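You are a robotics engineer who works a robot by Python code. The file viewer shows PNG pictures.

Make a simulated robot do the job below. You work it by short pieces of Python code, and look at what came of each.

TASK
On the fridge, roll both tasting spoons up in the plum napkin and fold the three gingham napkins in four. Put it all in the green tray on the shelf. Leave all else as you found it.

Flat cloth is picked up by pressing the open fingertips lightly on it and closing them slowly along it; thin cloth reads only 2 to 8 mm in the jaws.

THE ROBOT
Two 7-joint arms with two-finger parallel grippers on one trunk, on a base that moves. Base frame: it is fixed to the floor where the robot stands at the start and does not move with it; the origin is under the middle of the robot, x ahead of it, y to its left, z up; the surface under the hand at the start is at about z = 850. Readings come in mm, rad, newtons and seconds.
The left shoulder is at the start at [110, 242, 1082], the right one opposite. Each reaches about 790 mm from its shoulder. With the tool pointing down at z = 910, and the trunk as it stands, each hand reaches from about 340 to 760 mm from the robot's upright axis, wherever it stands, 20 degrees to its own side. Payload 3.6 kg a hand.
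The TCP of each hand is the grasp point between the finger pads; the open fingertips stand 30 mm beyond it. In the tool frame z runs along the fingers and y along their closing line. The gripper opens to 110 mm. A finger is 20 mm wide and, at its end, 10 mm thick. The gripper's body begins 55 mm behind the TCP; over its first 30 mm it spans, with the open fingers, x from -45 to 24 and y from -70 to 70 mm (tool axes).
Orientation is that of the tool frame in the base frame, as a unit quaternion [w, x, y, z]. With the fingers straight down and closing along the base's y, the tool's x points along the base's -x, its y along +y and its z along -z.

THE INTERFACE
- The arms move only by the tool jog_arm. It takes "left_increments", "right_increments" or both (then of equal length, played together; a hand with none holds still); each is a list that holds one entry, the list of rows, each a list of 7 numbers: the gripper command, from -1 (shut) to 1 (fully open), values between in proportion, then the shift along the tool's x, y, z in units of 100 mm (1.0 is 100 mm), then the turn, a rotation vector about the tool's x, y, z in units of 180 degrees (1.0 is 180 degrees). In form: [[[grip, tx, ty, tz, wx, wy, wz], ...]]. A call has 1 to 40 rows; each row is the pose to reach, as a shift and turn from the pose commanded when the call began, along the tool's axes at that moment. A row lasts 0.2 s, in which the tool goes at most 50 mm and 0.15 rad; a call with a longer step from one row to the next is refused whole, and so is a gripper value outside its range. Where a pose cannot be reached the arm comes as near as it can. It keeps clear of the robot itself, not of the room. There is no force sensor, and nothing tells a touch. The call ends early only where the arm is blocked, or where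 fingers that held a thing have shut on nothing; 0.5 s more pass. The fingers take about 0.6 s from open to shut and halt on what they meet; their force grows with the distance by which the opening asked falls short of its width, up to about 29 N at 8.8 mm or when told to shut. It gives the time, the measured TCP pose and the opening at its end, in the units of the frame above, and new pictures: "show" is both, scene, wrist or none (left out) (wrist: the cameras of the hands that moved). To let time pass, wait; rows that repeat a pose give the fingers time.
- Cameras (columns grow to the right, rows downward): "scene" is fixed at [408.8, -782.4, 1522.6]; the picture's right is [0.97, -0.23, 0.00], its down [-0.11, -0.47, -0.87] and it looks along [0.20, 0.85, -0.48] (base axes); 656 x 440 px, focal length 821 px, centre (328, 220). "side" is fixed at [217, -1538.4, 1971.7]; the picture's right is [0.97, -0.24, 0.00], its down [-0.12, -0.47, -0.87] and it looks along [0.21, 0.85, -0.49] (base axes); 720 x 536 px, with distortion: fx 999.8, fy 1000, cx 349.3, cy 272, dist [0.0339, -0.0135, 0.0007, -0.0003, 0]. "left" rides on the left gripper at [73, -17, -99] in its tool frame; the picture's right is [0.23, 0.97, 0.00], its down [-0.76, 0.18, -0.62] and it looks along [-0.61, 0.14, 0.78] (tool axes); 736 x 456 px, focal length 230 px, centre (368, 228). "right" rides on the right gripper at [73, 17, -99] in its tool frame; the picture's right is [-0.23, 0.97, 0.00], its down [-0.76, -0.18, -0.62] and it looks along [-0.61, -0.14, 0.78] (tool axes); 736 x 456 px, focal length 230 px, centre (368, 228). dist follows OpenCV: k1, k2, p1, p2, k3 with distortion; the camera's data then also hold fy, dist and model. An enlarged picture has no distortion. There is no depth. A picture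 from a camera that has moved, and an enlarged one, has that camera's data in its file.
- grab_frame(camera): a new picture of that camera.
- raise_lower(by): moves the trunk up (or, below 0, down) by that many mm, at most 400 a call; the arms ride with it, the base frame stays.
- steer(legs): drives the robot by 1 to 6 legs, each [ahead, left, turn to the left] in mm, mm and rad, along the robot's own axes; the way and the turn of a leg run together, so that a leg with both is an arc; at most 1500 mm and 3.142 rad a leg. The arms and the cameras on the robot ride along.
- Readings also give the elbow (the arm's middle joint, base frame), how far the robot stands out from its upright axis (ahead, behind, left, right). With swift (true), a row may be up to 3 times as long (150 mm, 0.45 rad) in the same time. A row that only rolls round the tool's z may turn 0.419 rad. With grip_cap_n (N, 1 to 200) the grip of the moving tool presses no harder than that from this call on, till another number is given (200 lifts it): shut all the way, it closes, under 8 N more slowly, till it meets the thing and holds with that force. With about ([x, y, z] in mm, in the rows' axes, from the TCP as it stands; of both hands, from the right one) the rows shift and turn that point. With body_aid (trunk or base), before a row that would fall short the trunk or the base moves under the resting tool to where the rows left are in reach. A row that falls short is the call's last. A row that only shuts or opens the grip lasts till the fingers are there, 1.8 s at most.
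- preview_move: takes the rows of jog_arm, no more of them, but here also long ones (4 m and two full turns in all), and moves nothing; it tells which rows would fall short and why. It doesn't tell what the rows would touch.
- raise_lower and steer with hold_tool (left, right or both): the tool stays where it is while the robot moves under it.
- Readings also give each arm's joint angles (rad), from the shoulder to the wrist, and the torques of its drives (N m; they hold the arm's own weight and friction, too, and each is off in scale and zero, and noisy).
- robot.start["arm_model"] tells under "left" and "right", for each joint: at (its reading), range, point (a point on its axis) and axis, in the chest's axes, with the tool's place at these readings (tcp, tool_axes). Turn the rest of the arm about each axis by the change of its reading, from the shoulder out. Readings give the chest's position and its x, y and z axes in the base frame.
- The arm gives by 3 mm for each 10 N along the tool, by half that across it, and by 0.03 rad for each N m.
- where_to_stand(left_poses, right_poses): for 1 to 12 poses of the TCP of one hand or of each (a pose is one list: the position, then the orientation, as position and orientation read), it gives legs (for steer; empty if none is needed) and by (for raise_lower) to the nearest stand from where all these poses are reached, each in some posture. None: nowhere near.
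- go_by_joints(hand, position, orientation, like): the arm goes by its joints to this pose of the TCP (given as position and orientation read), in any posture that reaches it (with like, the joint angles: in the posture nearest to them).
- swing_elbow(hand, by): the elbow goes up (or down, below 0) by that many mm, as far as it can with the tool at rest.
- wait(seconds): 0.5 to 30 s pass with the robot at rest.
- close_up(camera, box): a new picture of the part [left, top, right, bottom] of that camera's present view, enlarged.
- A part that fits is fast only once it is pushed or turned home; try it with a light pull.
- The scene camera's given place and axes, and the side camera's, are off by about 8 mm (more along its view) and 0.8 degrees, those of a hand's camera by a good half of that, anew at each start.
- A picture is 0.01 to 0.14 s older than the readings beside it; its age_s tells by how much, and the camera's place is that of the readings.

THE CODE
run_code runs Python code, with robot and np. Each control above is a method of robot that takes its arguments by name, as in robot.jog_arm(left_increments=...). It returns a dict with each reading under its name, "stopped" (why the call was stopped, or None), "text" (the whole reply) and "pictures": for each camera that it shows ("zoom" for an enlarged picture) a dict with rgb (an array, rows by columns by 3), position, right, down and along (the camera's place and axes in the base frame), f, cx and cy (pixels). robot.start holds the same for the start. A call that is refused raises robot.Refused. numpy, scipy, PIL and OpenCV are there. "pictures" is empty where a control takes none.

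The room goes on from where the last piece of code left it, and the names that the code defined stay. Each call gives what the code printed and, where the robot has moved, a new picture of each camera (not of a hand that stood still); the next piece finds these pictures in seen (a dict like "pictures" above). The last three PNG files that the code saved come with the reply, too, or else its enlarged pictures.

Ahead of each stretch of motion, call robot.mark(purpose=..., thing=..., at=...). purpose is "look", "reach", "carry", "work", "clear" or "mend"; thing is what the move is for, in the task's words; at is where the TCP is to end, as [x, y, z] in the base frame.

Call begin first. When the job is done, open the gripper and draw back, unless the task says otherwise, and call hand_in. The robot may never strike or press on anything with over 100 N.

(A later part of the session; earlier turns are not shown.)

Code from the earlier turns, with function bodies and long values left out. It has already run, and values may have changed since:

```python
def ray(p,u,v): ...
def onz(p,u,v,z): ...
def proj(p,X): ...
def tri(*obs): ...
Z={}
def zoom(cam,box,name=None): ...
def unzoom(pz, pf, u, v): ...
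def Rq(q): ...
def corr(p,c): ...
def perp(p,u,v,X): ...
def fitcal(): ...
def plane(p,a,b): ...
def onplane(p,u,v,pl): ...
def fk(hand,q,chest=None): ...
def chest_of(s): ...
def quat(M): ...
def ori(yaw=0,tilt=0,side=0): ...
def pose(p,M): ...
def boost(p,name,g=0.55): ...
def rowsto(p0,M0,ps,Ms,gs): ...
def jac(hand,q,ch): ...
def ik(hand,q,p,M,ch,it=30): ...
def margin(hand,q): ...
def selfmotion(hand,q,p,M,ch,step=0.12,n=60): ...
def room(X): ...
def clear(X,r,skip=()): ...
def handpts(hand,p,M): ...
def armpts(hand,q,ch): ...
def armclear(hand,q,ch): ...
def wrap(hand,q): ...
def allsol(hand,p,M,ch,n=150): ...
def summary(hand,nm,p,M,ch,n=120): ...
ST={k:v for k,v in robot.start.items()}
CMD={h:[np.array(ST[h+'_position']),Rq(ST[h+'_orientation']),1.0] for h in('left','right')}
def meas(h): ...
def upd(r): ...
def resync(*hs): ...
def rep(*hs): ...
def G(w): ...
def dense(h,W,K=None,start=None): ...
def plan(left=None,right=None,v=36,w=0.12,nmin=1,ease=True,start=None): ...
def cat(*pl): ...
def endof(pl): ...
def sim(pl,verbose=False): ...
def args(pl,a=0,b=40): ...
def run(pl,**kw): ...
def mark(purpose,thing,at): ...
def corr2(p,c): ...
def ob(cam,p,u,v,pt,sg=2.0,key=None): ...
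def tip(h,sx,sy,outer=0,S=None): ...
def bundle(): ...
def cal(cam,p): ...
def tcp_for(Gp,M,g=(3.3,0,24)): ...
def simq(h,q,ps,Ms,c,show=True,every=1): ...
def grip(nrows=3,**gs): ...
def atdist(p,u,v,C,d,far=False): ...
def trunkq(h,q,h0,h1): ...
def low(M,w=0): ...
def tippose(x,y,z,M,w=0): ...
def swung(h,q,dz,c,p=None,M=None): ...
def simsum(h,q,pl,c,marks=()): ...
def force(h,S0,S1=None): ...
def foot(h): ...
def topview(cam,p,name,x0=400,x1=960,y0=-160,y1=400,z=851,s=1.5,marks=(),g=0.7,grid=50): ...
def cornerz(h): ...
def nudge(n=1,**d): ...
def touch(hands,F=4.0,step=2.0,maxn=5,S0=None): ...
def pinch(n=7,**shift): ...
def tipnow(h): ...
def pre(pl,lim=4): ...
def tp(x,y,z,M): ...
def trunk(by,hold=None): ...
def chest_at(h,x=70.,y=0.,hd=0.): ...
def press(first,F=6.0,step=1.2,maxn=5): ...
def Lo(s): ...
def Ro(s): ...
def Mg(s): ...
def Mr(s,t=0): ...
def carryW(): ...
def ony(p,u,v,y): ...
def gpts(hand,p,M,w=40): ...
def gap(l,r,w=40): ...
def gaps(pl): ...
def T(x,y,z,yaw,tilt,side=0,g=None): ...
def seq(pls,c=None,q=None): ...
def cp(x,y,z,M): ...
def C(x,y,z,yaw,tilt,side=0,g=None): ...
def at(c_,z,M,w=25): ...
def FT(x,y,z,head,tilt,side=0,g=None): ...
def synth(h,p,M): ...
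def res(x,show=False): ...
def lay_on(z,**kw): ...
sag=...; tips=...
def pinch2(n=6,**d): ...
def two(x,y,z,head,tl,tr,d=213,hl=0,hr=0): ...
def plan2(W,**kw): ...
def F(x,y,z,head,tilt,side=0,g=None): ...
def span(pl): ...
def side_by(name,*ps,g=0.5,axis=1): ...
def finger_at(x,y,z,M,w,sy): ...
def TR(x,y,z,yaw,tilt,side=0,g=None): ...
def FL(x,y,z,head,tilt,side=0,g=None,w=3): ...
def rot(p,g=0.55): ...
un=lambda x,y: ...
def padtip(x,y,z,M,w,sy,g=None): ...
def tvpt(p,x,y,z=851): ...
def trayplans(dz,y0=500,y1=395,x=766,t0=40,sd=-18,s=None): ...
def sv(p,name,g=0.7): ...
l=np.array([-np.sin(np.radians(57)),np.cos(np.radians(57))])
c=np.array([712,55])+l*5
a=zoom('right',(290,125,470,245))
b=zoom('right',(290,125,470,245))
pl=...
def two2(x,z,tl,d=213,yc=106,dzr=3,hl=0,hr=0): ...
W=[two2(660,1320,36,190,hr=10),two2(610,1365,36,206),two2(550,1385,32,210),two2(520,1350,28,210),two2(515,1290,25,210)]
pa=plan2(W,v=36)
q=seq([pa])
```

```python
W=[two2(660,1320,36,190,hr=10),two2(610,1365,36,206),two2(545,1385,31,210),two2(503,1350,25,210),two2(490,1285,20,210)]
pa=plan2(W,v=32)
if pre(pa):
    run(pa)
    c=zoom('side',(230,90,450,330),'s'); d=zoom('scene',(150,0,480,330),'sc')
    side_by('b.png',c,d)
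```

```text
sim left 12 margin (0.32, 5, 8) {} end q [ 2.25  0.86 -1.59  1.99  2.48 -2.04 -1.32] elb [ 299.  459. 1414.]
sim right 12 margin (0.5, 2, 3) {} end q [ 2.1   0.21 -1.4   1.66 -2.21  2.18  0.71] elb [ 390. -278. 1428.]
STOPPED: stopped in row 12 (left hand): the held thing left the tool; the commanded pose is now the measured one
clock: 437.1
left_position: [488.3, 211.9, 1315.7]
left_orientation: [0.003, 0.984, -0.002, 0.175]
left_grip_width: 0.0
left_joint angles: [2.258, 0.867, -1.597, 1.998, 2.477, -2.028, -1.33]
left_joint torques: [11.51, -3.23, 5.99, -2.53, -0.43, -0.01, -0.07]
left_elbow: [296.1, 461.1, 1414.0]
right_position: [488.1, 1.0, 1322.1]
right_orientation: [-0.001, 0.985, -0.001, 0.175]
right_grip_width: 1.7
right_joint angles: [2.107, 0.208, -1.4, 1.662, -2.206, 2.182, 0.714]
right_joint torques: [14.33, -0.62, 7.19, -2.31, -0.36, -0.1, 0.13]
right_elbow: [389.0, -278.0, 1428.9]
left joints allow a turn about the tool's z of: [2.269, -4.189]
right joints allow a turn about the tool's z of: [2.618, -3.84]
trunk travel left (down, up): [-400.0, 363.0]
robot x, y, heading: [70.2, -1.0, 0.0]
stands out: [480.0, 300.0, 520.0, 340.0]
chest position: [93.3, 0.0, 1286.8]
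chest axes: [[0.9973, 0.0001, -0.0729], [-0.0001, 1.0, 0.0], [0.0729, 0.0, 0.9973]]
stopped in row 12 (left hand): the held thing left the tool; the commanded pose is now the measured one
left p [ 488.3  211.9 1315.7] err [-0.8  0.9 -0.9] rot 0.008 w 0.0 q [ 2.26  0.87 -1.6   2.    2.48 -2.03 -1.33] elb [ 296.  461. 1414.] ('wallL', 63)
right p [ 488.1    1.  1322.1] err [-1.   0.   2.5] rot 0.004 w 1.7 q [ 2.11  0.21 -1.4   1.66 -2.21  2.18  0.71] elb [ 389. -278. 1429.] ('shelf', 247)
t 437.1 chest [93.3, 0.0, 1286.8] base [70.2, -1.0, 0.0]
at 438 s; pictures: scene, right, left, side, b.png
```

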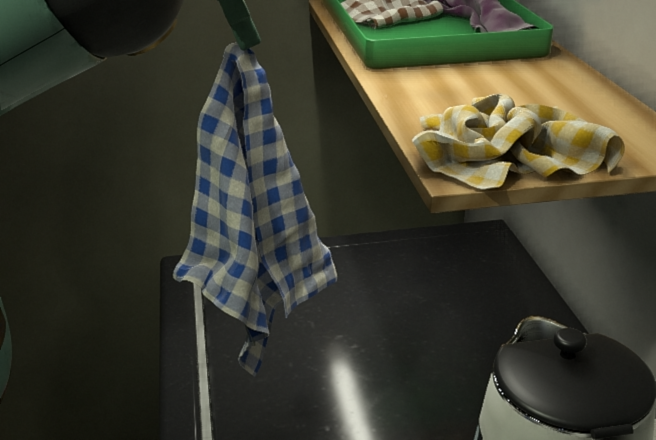

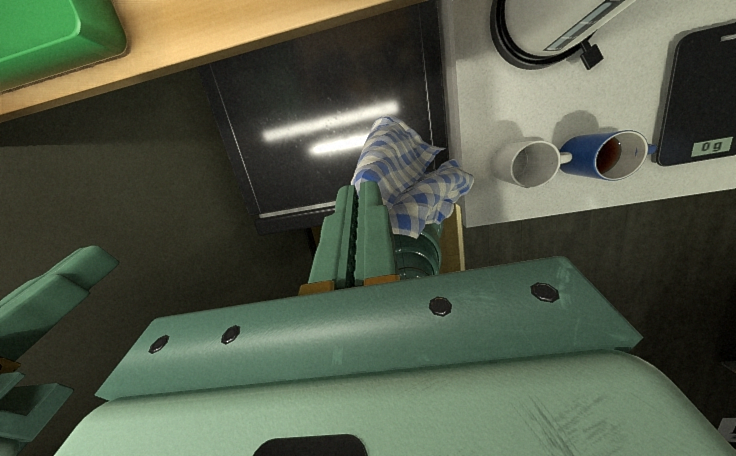

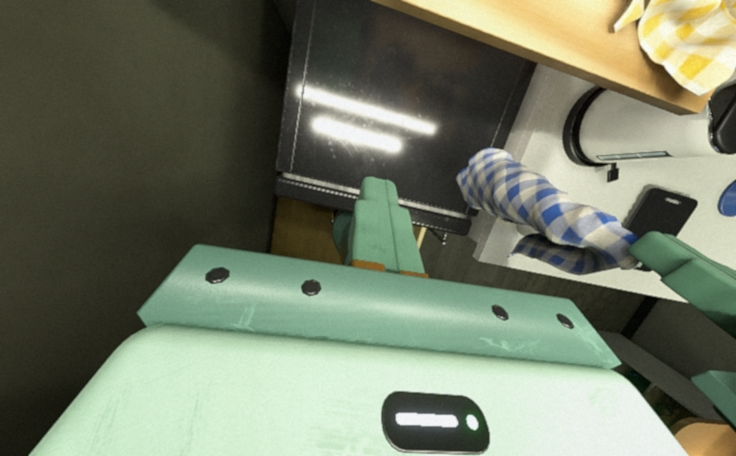

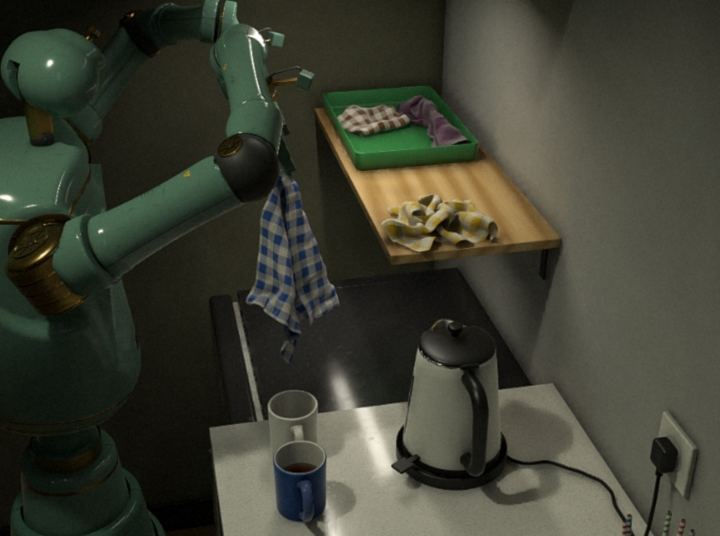

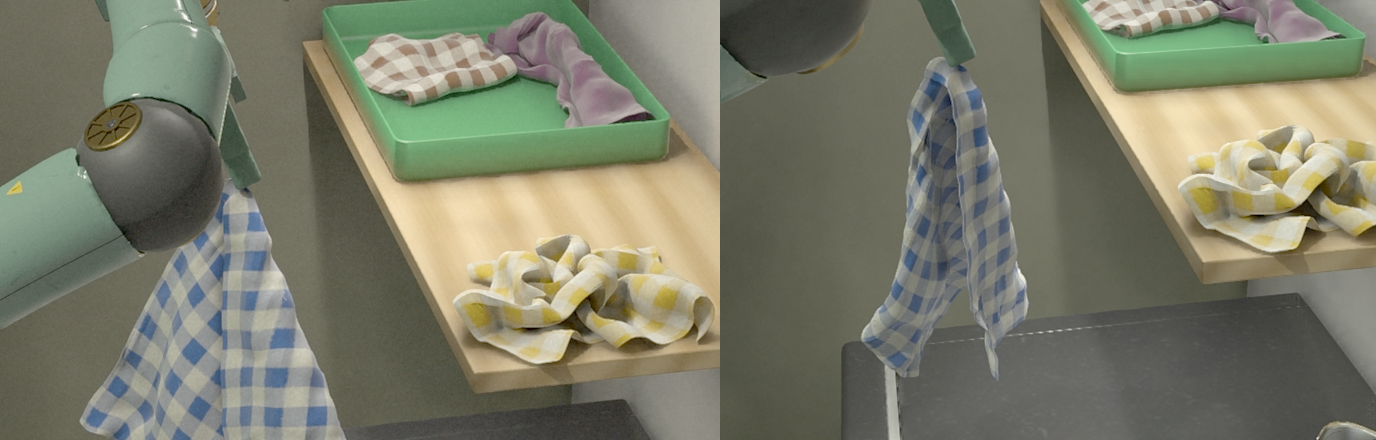

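```python
r=robot.wait(seconds=2); upd(r)
a=zoom('scene',(130,20,400,400),'sc'); b=zoom('left',(440,120,680,300),'l')
side_by('a.png',a,b)
c=zoom('scene',(160,220,350,400),'sc2'); d=zoom('right',(310,100,490,270),'r')
side_by('b.png',c,d)
```

```text
at 445 s; pictures: scene, side, a.png, b.png
```

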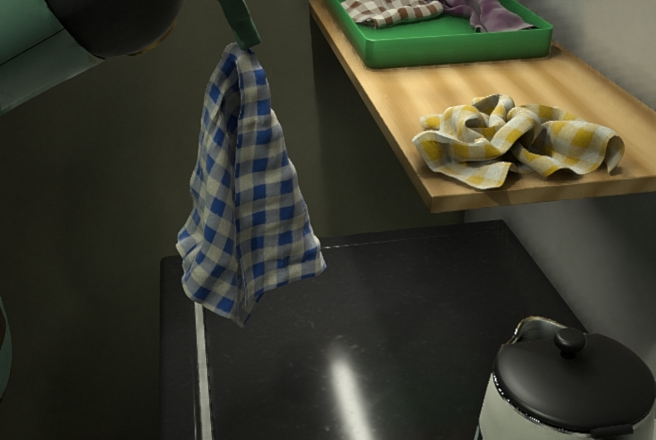

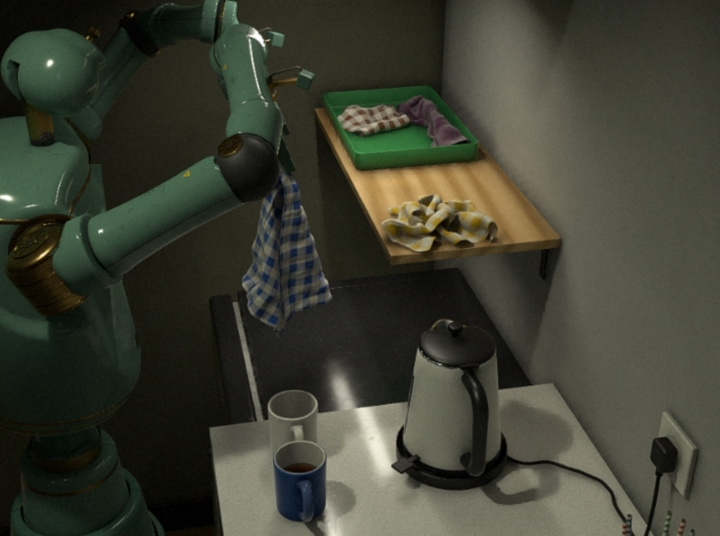

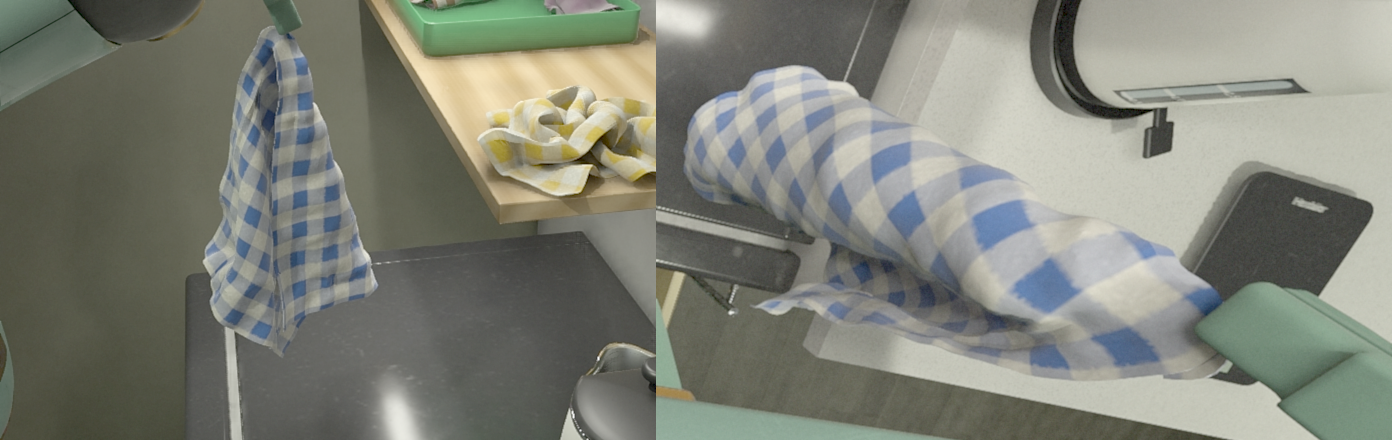

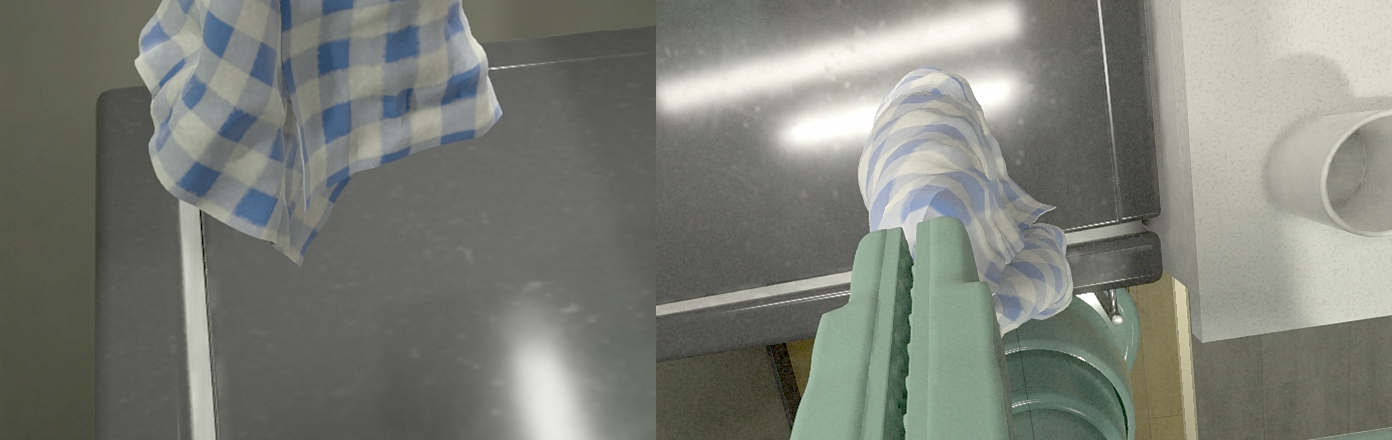

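```python
b=zoom('left',(455,205,545,275),'l2'); c=zoom('scene',(165,195,245,300),'sc3')
side_by('a.png',b,c)
print(tri((cal('left',Z['l']),96,306),(cal('scene',Z['sc2']),135,62)))
print('C',tri((cal('right',Z['r']),400,207),(cal('scene',Z['sc2']),302,264)))
```

```text
(array([ 408.636,   23.428, 1068.003]), [1.4, 1.4])
C (array([ 467.181,  -55.156, 1003.307]), [0.7, 0.7])
at 445 s; pictures: a.png
```

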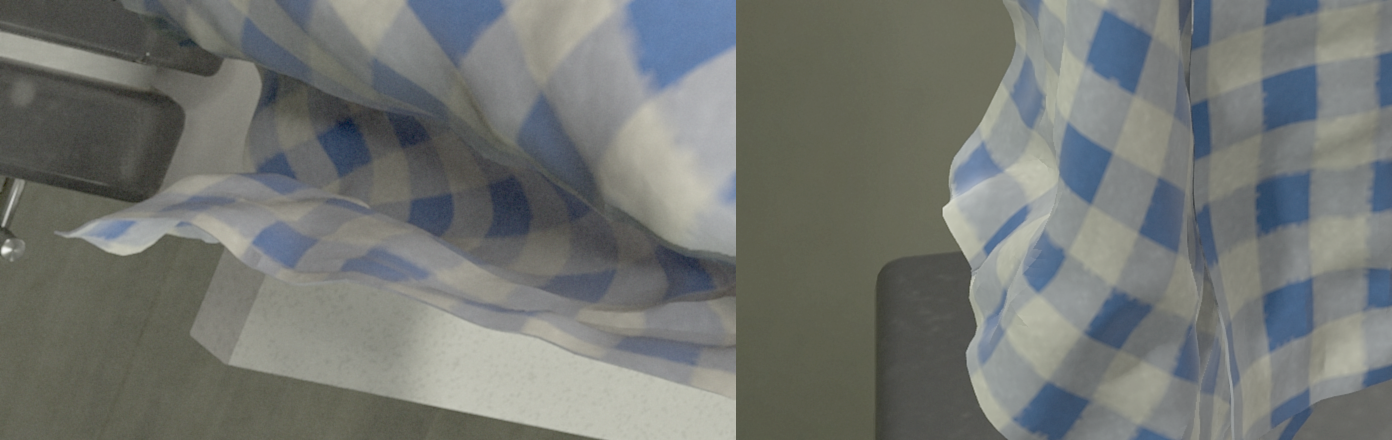

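```python
resync()
for tl,sd in((-70,0),(-55,0),(-45,0),(-60,15)):
    pl=plan(left=[FT(480,200,1230,20,5,0,g=G(20)),FT(455,170,1160,50,tl*0.35,sd/2,g=G(36)),FT(425,130,1110,78,tl*.75,sd,g=G(44)),FT(411,85,1092,90,tl,sd,g=G(44)),FT(410,8,1070,90,tl,sd,g=G(44))],v=40,w=0.14)
    print(tl,sd,min(gap((p,M),CMD['right']) for p,M in zip(*pl['left'][:2])),end=' '); seq([pl])
```

```text
-70 0 50.3 part 0 gap 
   left 24 bad 0 margin (np.float64(0.1), 5, 10) {'wallL': (3, 19)} end q [ 1.44  0.92 -1.85  2.18  2.54 -0.28 -1.26] elb [ 317.  474. 1236.]
-55 0 50.7 part 0 gap 
   left 21 bad 0 margin (np.float64(0.16), 5, 7) {'wallL': (10, 16)} end q [ 1.74  0.82 -2.02  2.24  1.86 -0.35 -0.36] elb [ 345.  452. 1295.]
-45 0 50.4 part 0 gap 
   left 21 bad 0 margin (np.float64(0.19), 5, 7) {'wallL': (22, 16)} end q [ 1.8   0.75 -1.97  2.25  1.75 -0.57 -0.02] elb [ 358.  435. 1312.]
-60 15 50.7 part 0 gap 
   left 22 bad 0 margin (np.float64(0.06), 4, 18) {'wallL': (-6, 16)} end q [ 1.32  0.93 -1.68  2.41  0.81 -0.54  0.55] elb [ 310.  475. 1216.]
at 445 s; pictures: none, as the robot has not moved
```

```python
pl=plan(left=[FT(488,175,1225,25,6,0,g=G(20)),FT(468,130,1160,58,-16,0,g=G(34)),FT(432,88,1125,83,-36,0,g=G(40)),FT(410,60,1104,90,-45,0,g=G(40))],v=40,w=0.14)
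print(min(gap((p,M),CMD['right']) for p,M in zip(*pl['left'][:2])))
if pre(pl):
    mark('mend','blue gingham napkin',pl['left'][0][-1]); run(pl)
    b=zoom('left',(270,90,490,270),'l3'); c=zoom('scene',(130,175,270,315),'sc3')
    side_by('a.png',b,c)
```

```text
25.7
sim left 16 margin (0.22, 4, 15) {'wallL': (42, 15)} end q [ 1.85  0.96 -1.9   2.3   2.04 -0.73 -0.24] elb [ 312.  482. 1317.]
left p [ 409.6   80.8 1125.8] err [-0.4 -0.4  0.6] rot 0.004 w 38.9 q [ 1.84  0.96 -1.89  2.3   2.04 -0.74 -0.22] elb [ 312.  482. 1316.] ('wallL', 41)
t 449.3 chest [93.9, 0.2, 1285.9] base [70.2, -1.0, 0.0]
at 449 s; pictures: scene, left, side, a.png
```

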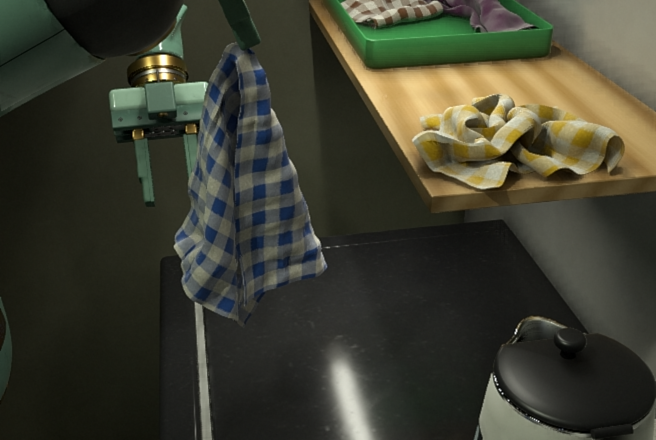

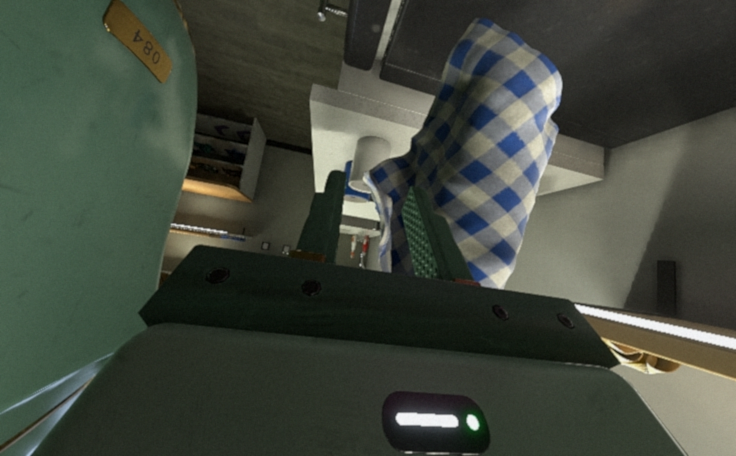

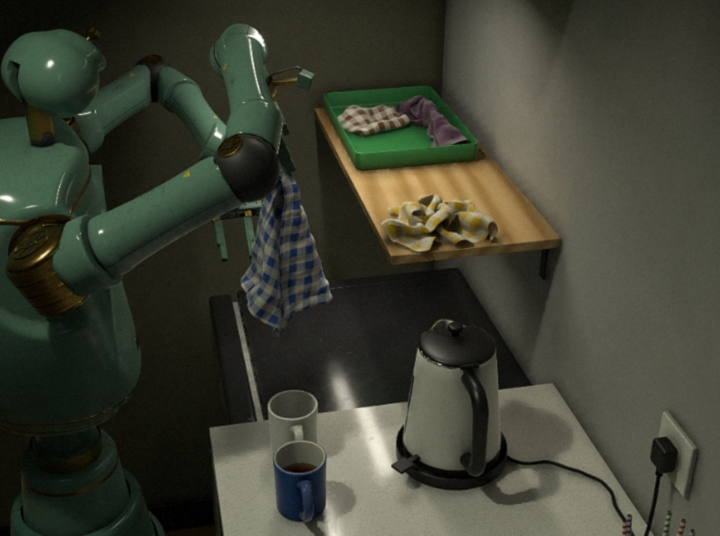

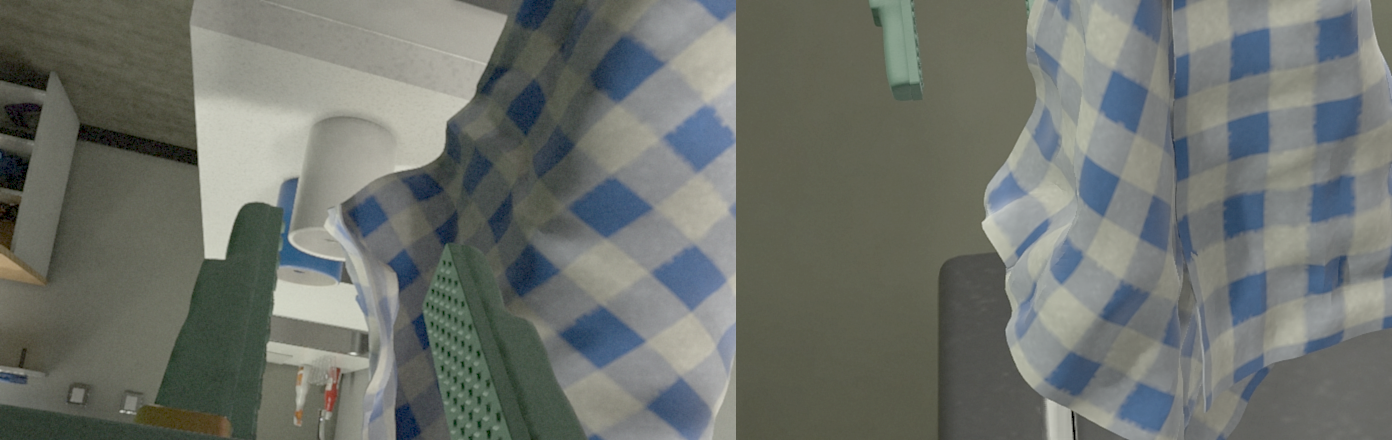

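```python
l3=cal('left',Z['l3']); sc=cal('scene',Z['sc3']); l2=cal('left',Z['l2'])
print('tip',tri((l3,331,209),(sc,248,222)),tri((l3,331,209),(l2,55,235)))
print('edge up',tri((l3,327,225),(sc,252,190)),tri((l3,383,285),(sc,300,100)),tri((l3,383,285),(l2,222,242)))
print('edge side',tri((l3,385,176),(sc,271,268)))
b=zoom('left',(340,150,420,240),'l4'); sv(b,'a.png',0.55)
```

```text
tip (array([ 405.989,   10.864, 1075.5  ]), [0.3, 0.3]) (array([ 408.507,   29.426, 1080.316]), [4.5, 4.5])
edge up (array([ 406.765,   17.545, 1083.765]), [1.6, 1.6]) (array([ 425.369,   36.868, 1105.314]), [2.9, 2.9]) (array([ 427.375,   -1.07 , 1096.531]), [3.6, 3.6])
edge side (array([ 417.257,    9.525, 1058.349]), [5.8, 5.8])
at 449 s; pictures: a.png
```

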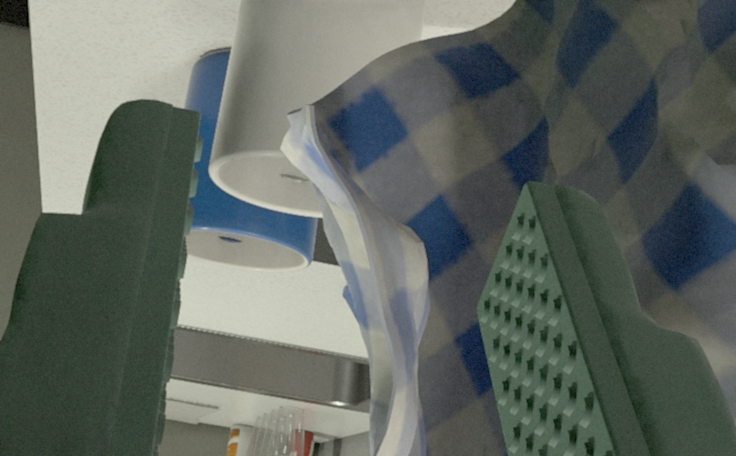

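```python
pl=plan(left=[FT(412,30,1092,90,-45,0,g=G(40)),FT(413,3,1073,90,-45,0,g=G(40))],v=22)
if pre(pl):
    run(pl)
    b=zoom('left',(300,130,460,270),'l3'); c=zoom('scene',(130,175,270,315),'sc3')
    side_by('a.png',b,c)
```

```text
sim left 5 margin (0.22, 4, 0) {} end q [ 1.79  0.74 -1.94  2.23  1.76 -0.59 -0.01] elb [ 361.  431. 1310.]
left p [ 412.6   24.  1095.3] err [-0.4 -0.2  1.1] rot 0.004 w 38.9 q [ 1.8   0.73 -1.95  2.24  1.76 -0.58 -0.  ] elb [ 362.  430. 1314.] ('wallL', 91)
t 450.8 chest [94.2, 0.3, 1285.7] base [70.3, -1.0, 0.0]
at 451 s; pictures: scene, left, side, a.png
```

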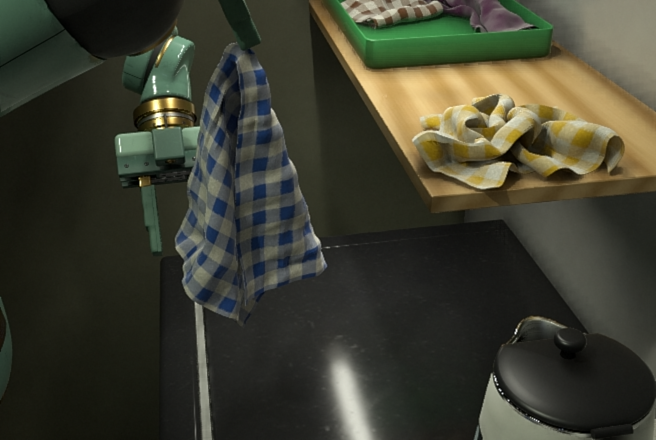

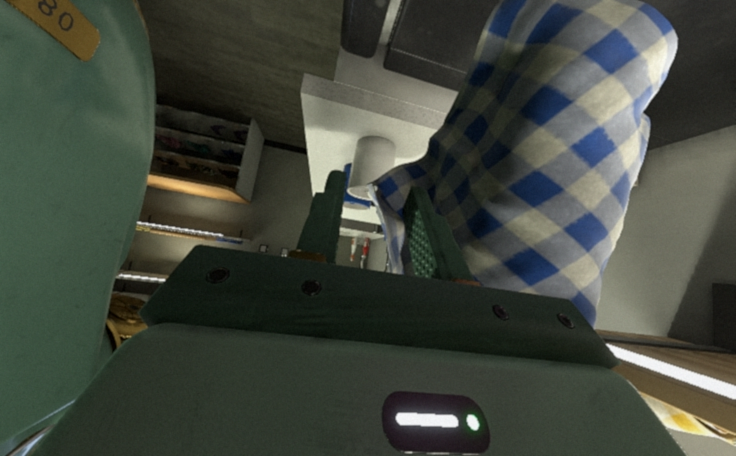

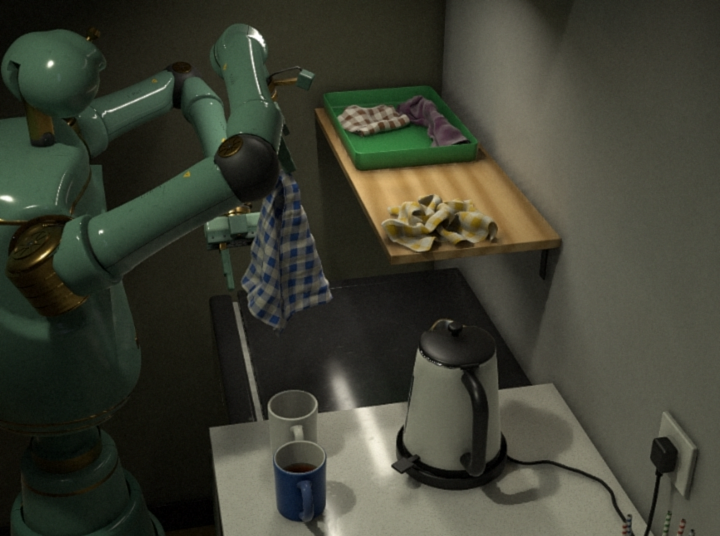

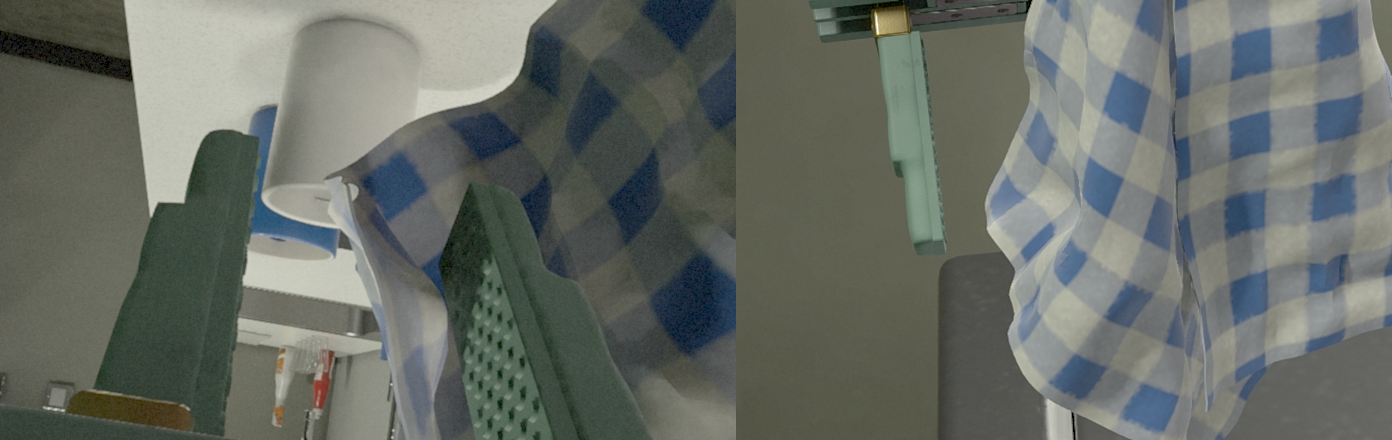

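```python
l5=cal('left',Z['l3']); l4=cal('left',Z['l4']); sc=cal('scene',Z['sc3'])
print(l5['position'].round())
for y in(40,25,10,0,-20): print(y,ony(l5,340,180,y).round(),ony(l4,308,107,y).round(),ony(l2,55,235,y).round(),ony(sc,252,224,y).round())
b=zoom('left',(350,165,410,235),'l6'); sv(b,'a.png',0.5)
M=CMD['left'][1]; p=meas('left')[0]
print([ (p+M@[a,0,30]).round() for a in(-10,10)])
d=zoom('right',(380,180,460,260),'r'); sv(d,'b.png')
```

```text
[ 391.  142. 1117.]
40 [ 404.   40. 1083.] [ 405.   40. 1085.] [ 417.   40. 1095.] [ 407.   40. 1058.]
25 [ 406.   25. 1078.] [ 407.   25. 1079.] [ 410.   25. 1069.] [ 407.   25. 1066.]
10 [ 408.   10. 1073.] [ 408.   10. 1073.] [ 402.   10. 1043.] [ 407.   10. 1075.]
0 [ 410.    0. 1070.] [ 410.    0. 1070.] [ 396.   -0. 1026.] [ 407.    0. 1081.]
-20 [ 412.  -20. 1064.] [ 412.  -20. 1062.] [386. -20. 991.] [ 407.  -20. 1092.]
[array([ 413.,   -4., 1081.]), array([ 413.,   10., 1067.])]
at 451 s; pictures: a.png, b.png
```

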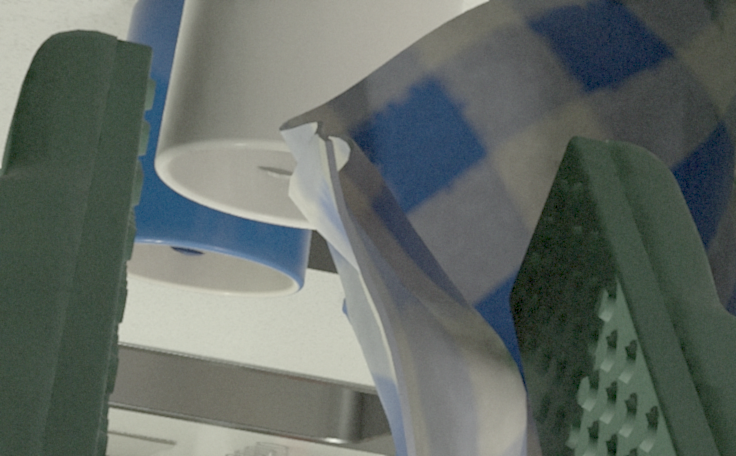

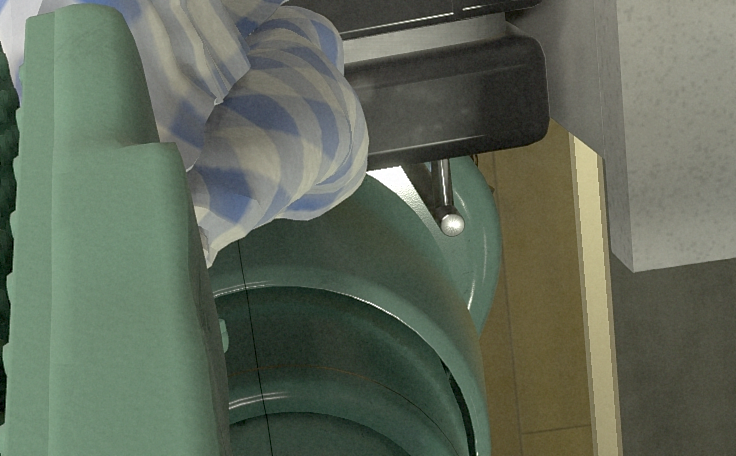

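```python
pl=plan(left=[FT(412,4,1072,90,-45,0,g=-1)],nmin=4,ease=False)
run(pl)
b=zoom('left',(300,130,460,270),'l3'); c=zoom('scene',(130,175,270,315),'sc3')
side_by('a.png',b,c)
# path: spread to an edge along y
def LC(x,y,z,side=0,tilt=0,g=None): return FT(x,y,z,90,tilt,side,g)
pl=plan(left=[LC(435,60,1085,0,-40),LC(470,130,1130,4,-28),LC(492,185,1185,10,-14),LC(500,212,1222,14,-4)],
        right=[F(493,0,1283,0,20),F(497,0,1268,0,20),F(500,0,1248,0,20),F(500,0,1230,0,20)],v=28)
print(gaps(pl),span(pl)); pre(pl)
```

```text
left p [ 411.3   24.8 1093.6] err [-0.7 -0.4  0.4] rot 0.005 w 2.0 q [ 1.8   0.74 -1.95  2.25  1.74 -0.58  0.01] elb [ 361.  432. 1313.] ('wallL', 90)
t 457.1 chest [94.0, 0.1, 1285.7] base [70.3, -1.0, 0.0]
98.3 [221, 213, 206, 198, 189, 183, 180, 180, 184, 190, 198, 202]
sim left 12 margin (0.28, 4, 0) {} end q [ 2.44  0.86 -2.04  2.03  2.39 -1.6  -0.03] elb [ 278.  462. 1435.]
sim right 12 margin (0.58, 5, 11) {} end q [ 1.98  0.23 -1.44  1.74 -2.28  2.1   0.8 ] elb [ 405. -284. 1390.]
at 457 s; pictures: scene, left, side, a.png
```

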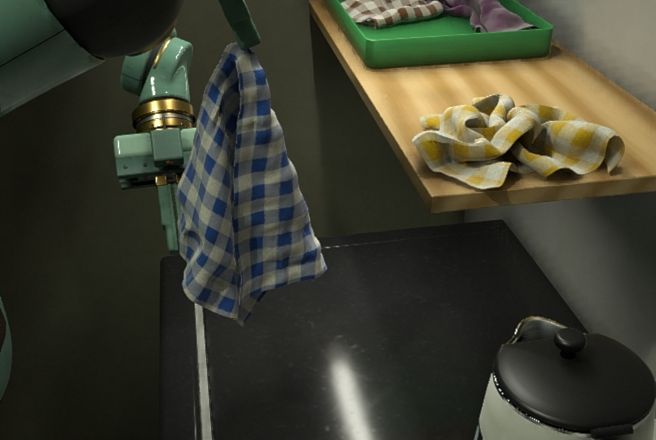

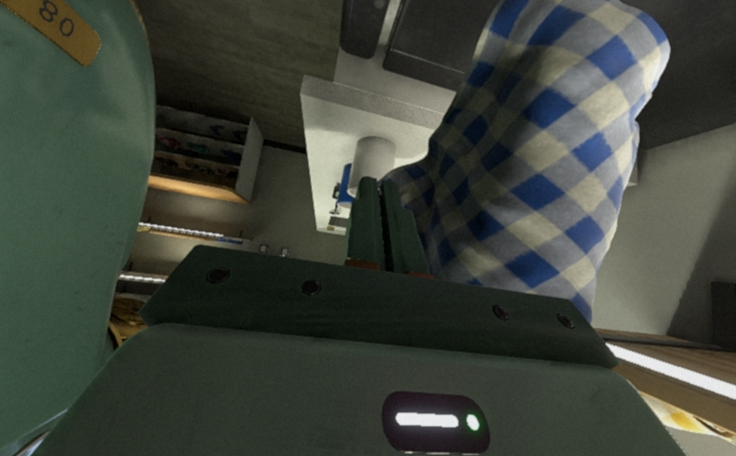

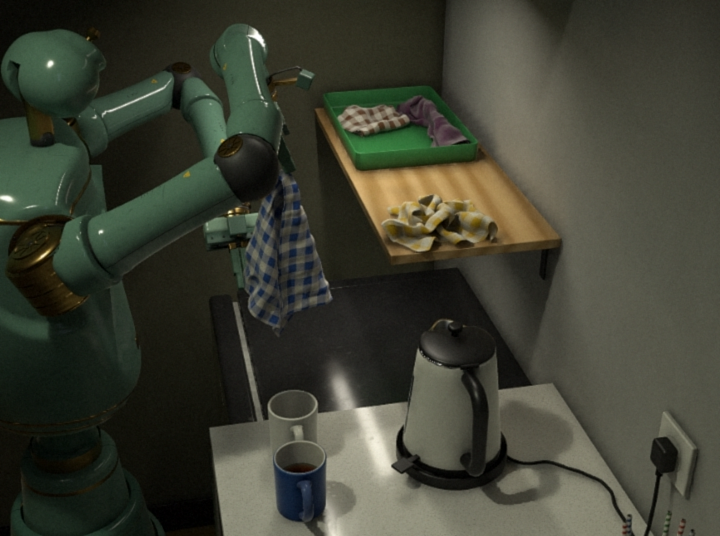

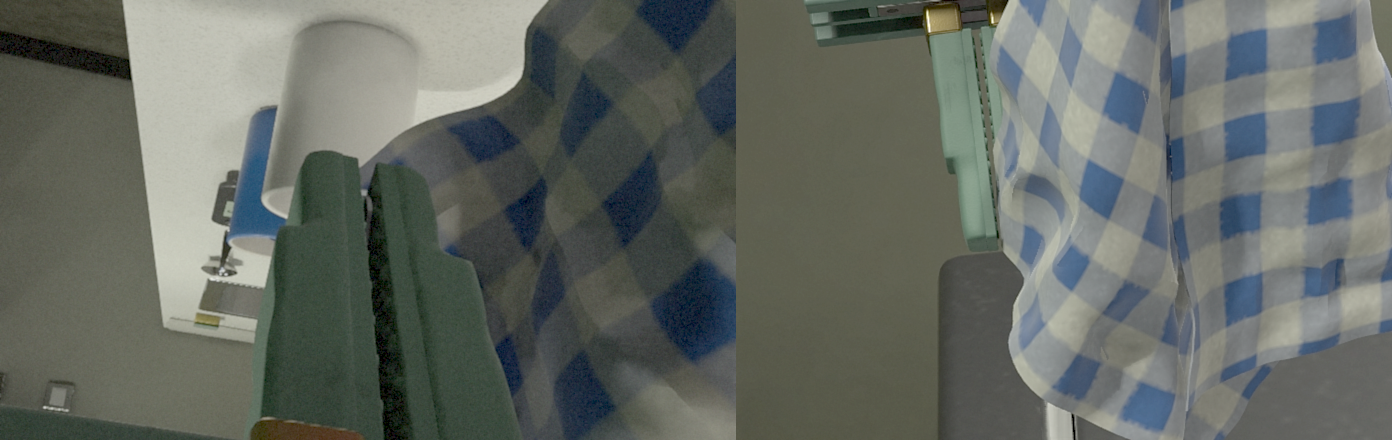

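```python
if pre(pl):
    mark('carry','blue gingham napkin',pl['left'][0][-1]); run(pl)
    c=zoom('scene',(130,40,400,400),'sc3'); d=zoom('right',(100,100,420,330),'r')
    side_by('a.png',c,d)
```

```text
sim left 12 margin (0.28, 4, 0) {} end q [ 2.44  0.86 -2.04  2.03  2.39 -1.6  -0.03] elb [ 278.  462. 1435.]
sim right 12 margin (0.58, 5, 11) {} end q [ 1.98  0.23 -1.44  1.74 -2.28  2.1   0.8 ] elb [ 405. -284. 1390.]
left p [ 492.3  214.5 1252.1] err [-0.4  0.5  1.1] rot 0.004 w 2.0 q [ 2.44  0.86 -2.03  2.03  2.39 -1.61 -0.02] elb [ 278.  462. 1436.] ('wallL', 63)
right p [ 498.5   -0.4 1261.5] err [-0.6 -0.4 -0.1] rot 0.005 w 1.7 q [ 1.98  0.23 -1.44  1.75 -2.27  2.09  0.81] elb [ 405. -285. 1391.] ('shelf', 195)
t 460.1 chest [93.9, 0.2, 1286.5] base [70.3, -1.0, 0.0]
at 461 s; pictures: scene, right, left, side, a.png
```

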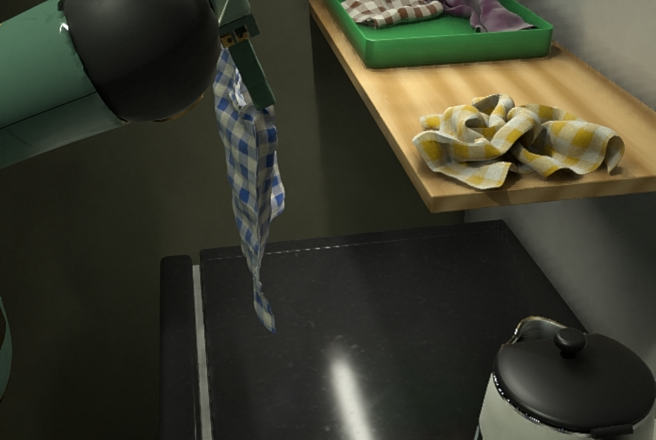

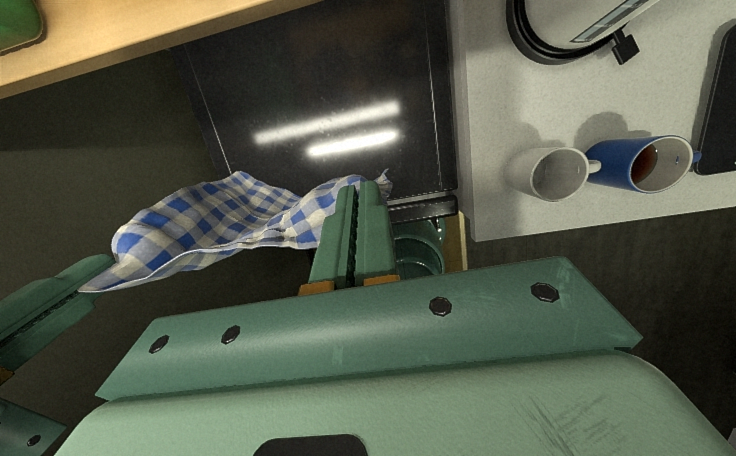

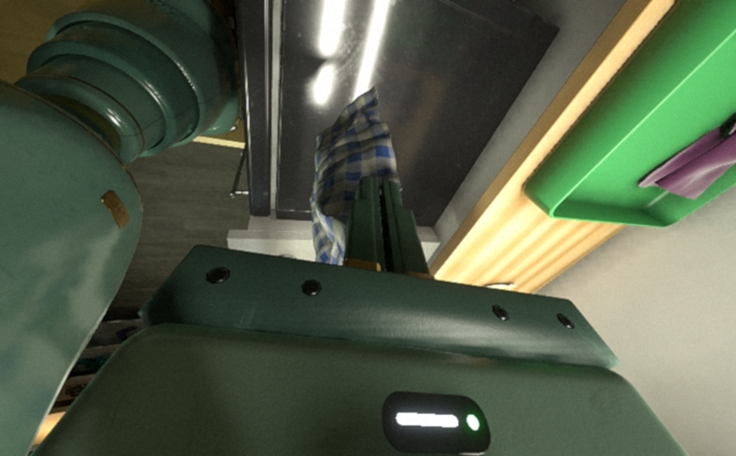

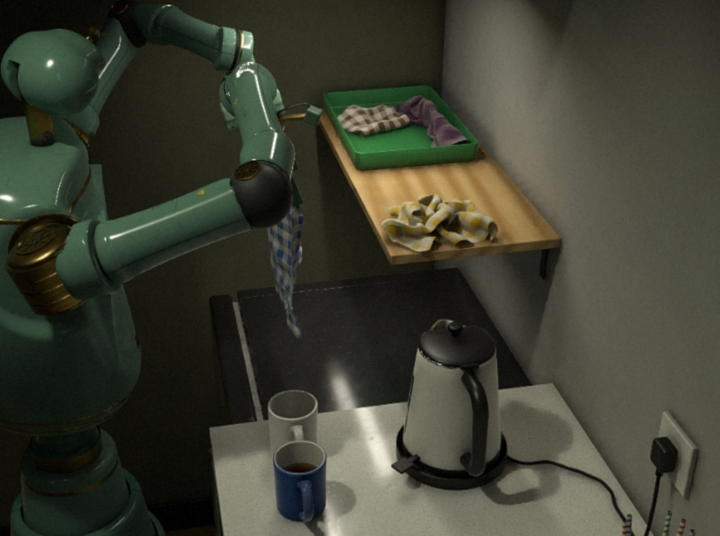

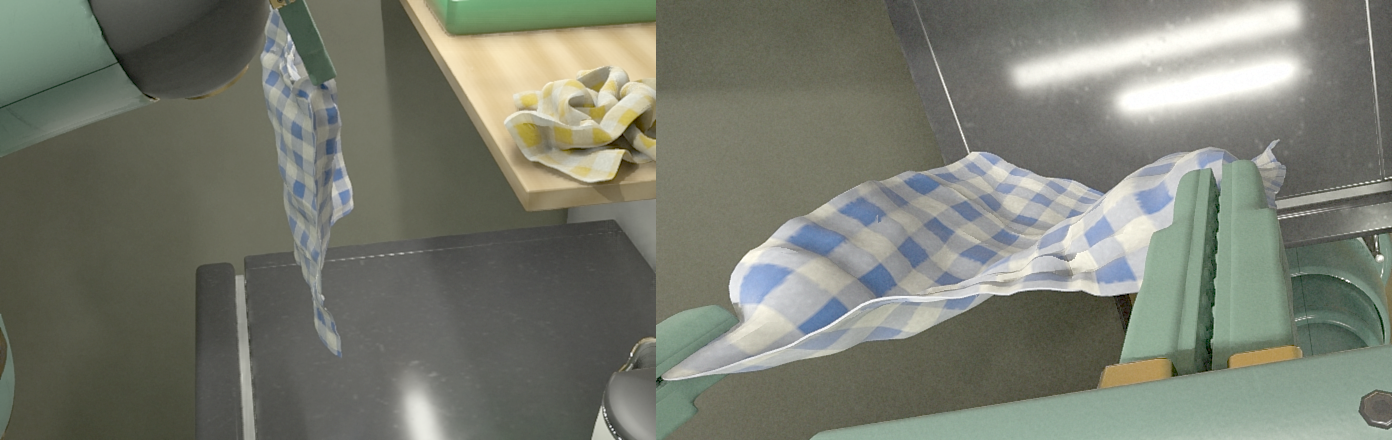

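```python
d=zoom('right',(40,215,180,325),'r2'); e=zoom('left',(290,70,430,270),'l')
side_by('a.png',d,e)
f=zoom('scene',(200,150,330,345),'sc'); g=zoom('right',(200,150,410,260),'r3'); side_by('b.png',f,g)
r0=cal('right',robot.grab_frame(camera='right')['pictures']['right'])
E=np.array([ony(r0,u,v,0)*0+(lambda o,d:o+d*(495-o[0])/d[0])(*ray(r0,u,v)) for u,v in[(80,291),(130,283),(185,257),(240,247),(300,247)]]); print(E.round())
```

```text
[[ 495.  169. 1269.]
 [ 495.  132. 1271.]
 [ 495.  126. 1240.]
 [ 495.   83. 1241.]
 [ 495.   34. 1262.]]
at 462 s; pictures: a.png, b.png
```

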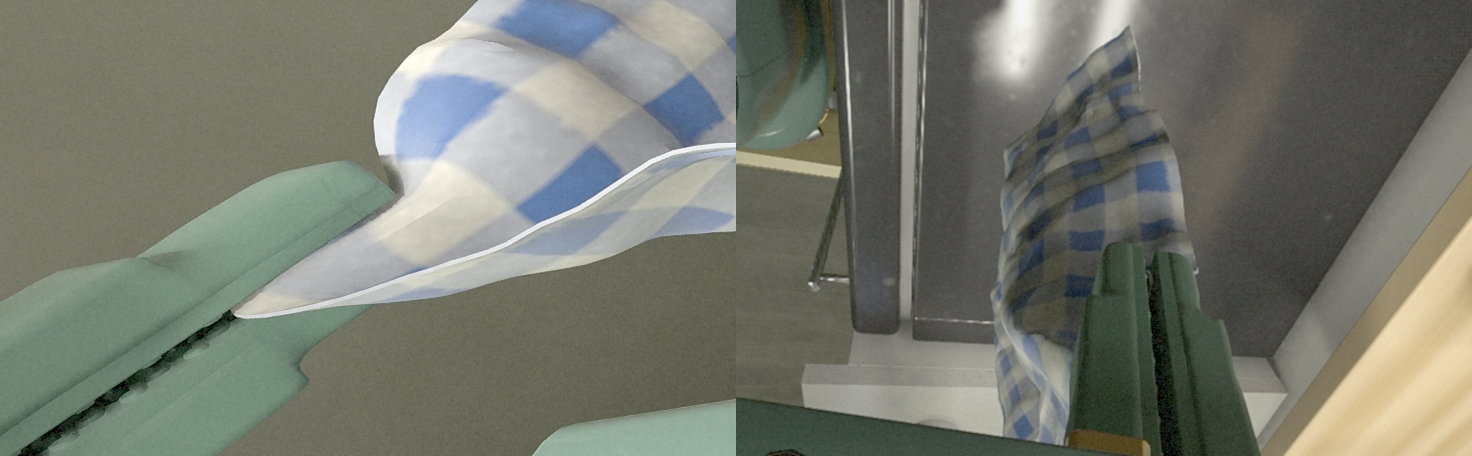

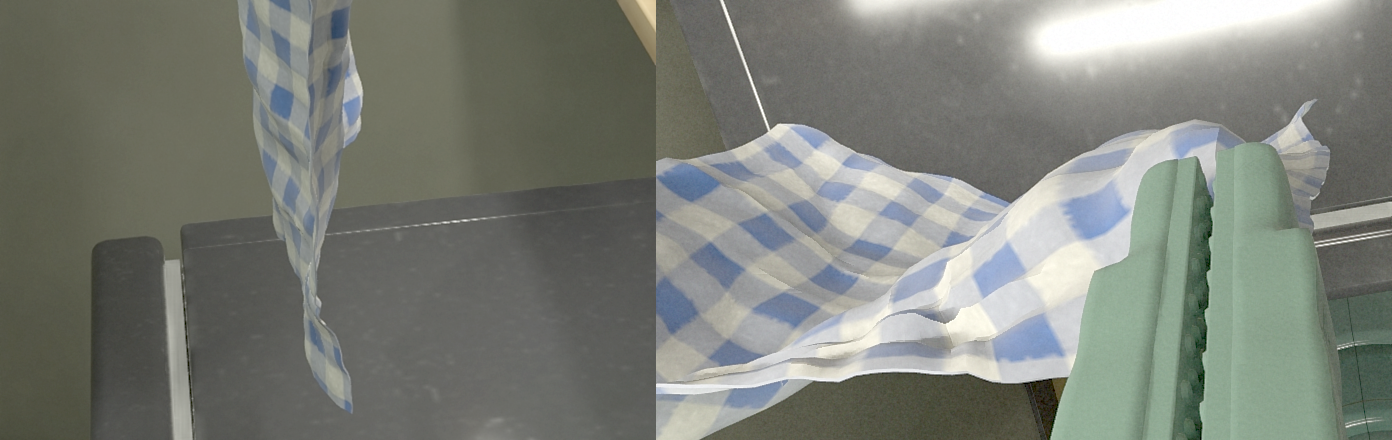

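```python
l=cal('left',Z['l']); sc=cal('scene',Z['sc']); r3=cal('right',Z['r3'])
print('D',tri((l,394,28),(sc,345,147)),tri((l,394,28),(r3,129,124)))
print('C',tri((sc,352,413),(r3,657,100)))
def sim_fold(H,xh=480,xf=645,hr=10,tl=48,sd=42):
    dz=H-200; s={h:[CMD[h][0]+[0,0,dz],CMD[h][1],CMD[h][2]] for h in CMD}
    def st(x,z,t,s_): return LC(x,222,z-15*np.cos(np.radians(s_)),s_,-4),F(x,0,z,hr,t)
    pb=plan2([st(xh,1150,20,14)],start=s)
    pc=plan2([st(xh+25,1105,25,20),st(xh+85,1040,35,30),st(xf-25,992,44,38),st(xf,970,tl,sd)],start=endof(pb),v=26)
    pd=plan2([st(xf-55,965,44,40),st(xh+60,930,38,38),st(xh+32,890,32,36),st(xh+25,866,30,36)],start=endof(pc),v=26)
    q={h:np.array(ST[h+'_joint angles']) for h in CMD}
    seq([pb,pc,pd],chest_at(H),q)
for H in(118,80,150): print('H',H); sim_fold(H)
```

```text
D (array([546.909, 228.733, 981.901]), [5.3, 5.3]) (array([547.722, 231.13 , 997.046]), [0.2, 0.2])
C (array([504.254, -16.45 , 962.281]), [1.5, 1.5])
H 118
part 0 gap 109.0
   left 2 bad 0 margin (np.float64(0.31), 4, 1) {'wallL': (40, 1)} end q [ 2.56  0.97 -2.02  2.2   2.4  -1.64  0.07] elb [ 277.  485. 1343.]
   right 2 bad 0 margin (np.float64(0.6), 4, 1) {} end q [ 2.04  0.26 -1.37  1.91 -2.24  2.1   0.77] elb [ 428. -296. 1307.]
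part 1 gap 115.1
   left 11 bad 0 margin (np.float64(0.24), 4, 2) {'wallL': (35, 2)} end q [ 1.9   0.86 -2.08  2.02  1.02 -1.11  0.3 ] elb [ 358.  462. 1231.]
   right 11 bad 0 margin (np.float64(0.06), 5, 9) {'shelf': (21, 9)} end q [ 1.87  0.23 -2.01  1.8  -2.8   1.32  1.38] elb [ 445. -289. 1241.]
part 2 gap 117.2
   left 9 bad 0 margin (np.float64(0.16), 4, 5) {'fridge': (35, 8), 'wallL': (34, 5)} end q [ 1.64  0.96 -2.21  2.32  0.69 -1.31  0.65] elb [ 334.  484. 1172.]
   right 9 bad 0 margin (np.float64(0.07), 5, 0) {'shelf': (32, 0)} end q [ 1.73  0.17 -2.07  1.99 -2.74  1.46  1.49] elb [ 450. -271. 1195.]
H 80
part 0 gap 109.0
   left 2 bad 0 margin (np.float64(0.28), 1, 1) {'wallL': (42, 1)} end q [ 2.69  0.96 -2.    2.17  2.54 -1.73  0.08] elb [ 276.  482. 1319.]
   right 2 bad 0 margin (np.float64(0.62), 5, 0) {} end q [ 2.15  0.25 -1.33  1.87 -2.19  2.16  0.72] elb [ 430. -292. 1292.]
part 1 gap 115.1
   left 11 bad 0 margin (np.float64(0.24), 4, 3) {'wallL': (34, 3)} end q [ 2.03  0.9  -2.07  2.09  1.14 -1.17  0.27] elb [ 358.  470. 1212.]
   right 11 bad 0 margin (np.float64(0.05), 5, 10) {'shelf': (21, 9)} end q [ 1.88  0.29 -1.85  1.86 -2.81  1.48  1.21] elb [ 454. -305. 1199.]
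part 2 gap 117.2
   left 9 bad 0 margin (np.float64(0.06), 4, 6) {'fridge': (35, 8), 'wallL': (27, 5)} end q [ 1.79  1.01 -2.22  2.44  0.8  -1.38  0.64] elb [ 336.  493. 1156.]
   right 9 bad 0 margin (np.float64(0.05), 5, 0) {'shelf': (32, 0)} end q [ 1.74  0.23 -1.93  2.08 -2.77  1.63  1.35] elb [ 459. -286. 1154.]
H 150
part 0 gap 109.0
   left 2 bad 0 margin (np.float64(0.29), 4, 1) {'wallL': (39, 1)} end q [ 2.46  0.97 -2.05  2.22  2.27 -1.56  0.06] elb [ 279.  485. 1363.]
   right 2 bad 0 margin (np.float64(0.57), 5, 1) {} end q [ 1.94  0.27 -1.42  1.94 -2.29  2.04  0.81] elb [ 425. -298. 1319.]
part 1 gap 115.1
   left 11 bad 0 margin (np.float64(0.25), 4, 2) {'wallL': (37, 2)} end q [ 1.79  0.83 -2.09  1.95  0.93 -1.05  0.32] elb [ 358.  455. 1246.]
   right 11 bad 0 margin (np.float64(0.05), 5, 10) {'shelf': (21, 9)} end q [ 1.82  0.19 -2.1   1.72 -2.81  1.23  1.48] elb [ 439. -275. 1264.]
part 2 gap 117.2
   left 9 bad 0 margin (np.float64(0.25), 4, 5) {'fridge': (35, 8), 'wallL': (42, 5)} end q [ 1.52  0.92 -2.2   2.22  0.6  -1.25  0.65] elb [ 331.  475. 1185.]
   right 9 bad 0 margin (np.float64(0.07), 5, 0) {'shelf': (32, 0)} end q [ 1.7   0.12 -2.18  1.9  -2.73  1.32  1.59] elb [ 442. -254. 1224.]
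at 462 s; pictures: none, as the robot has not moved
```

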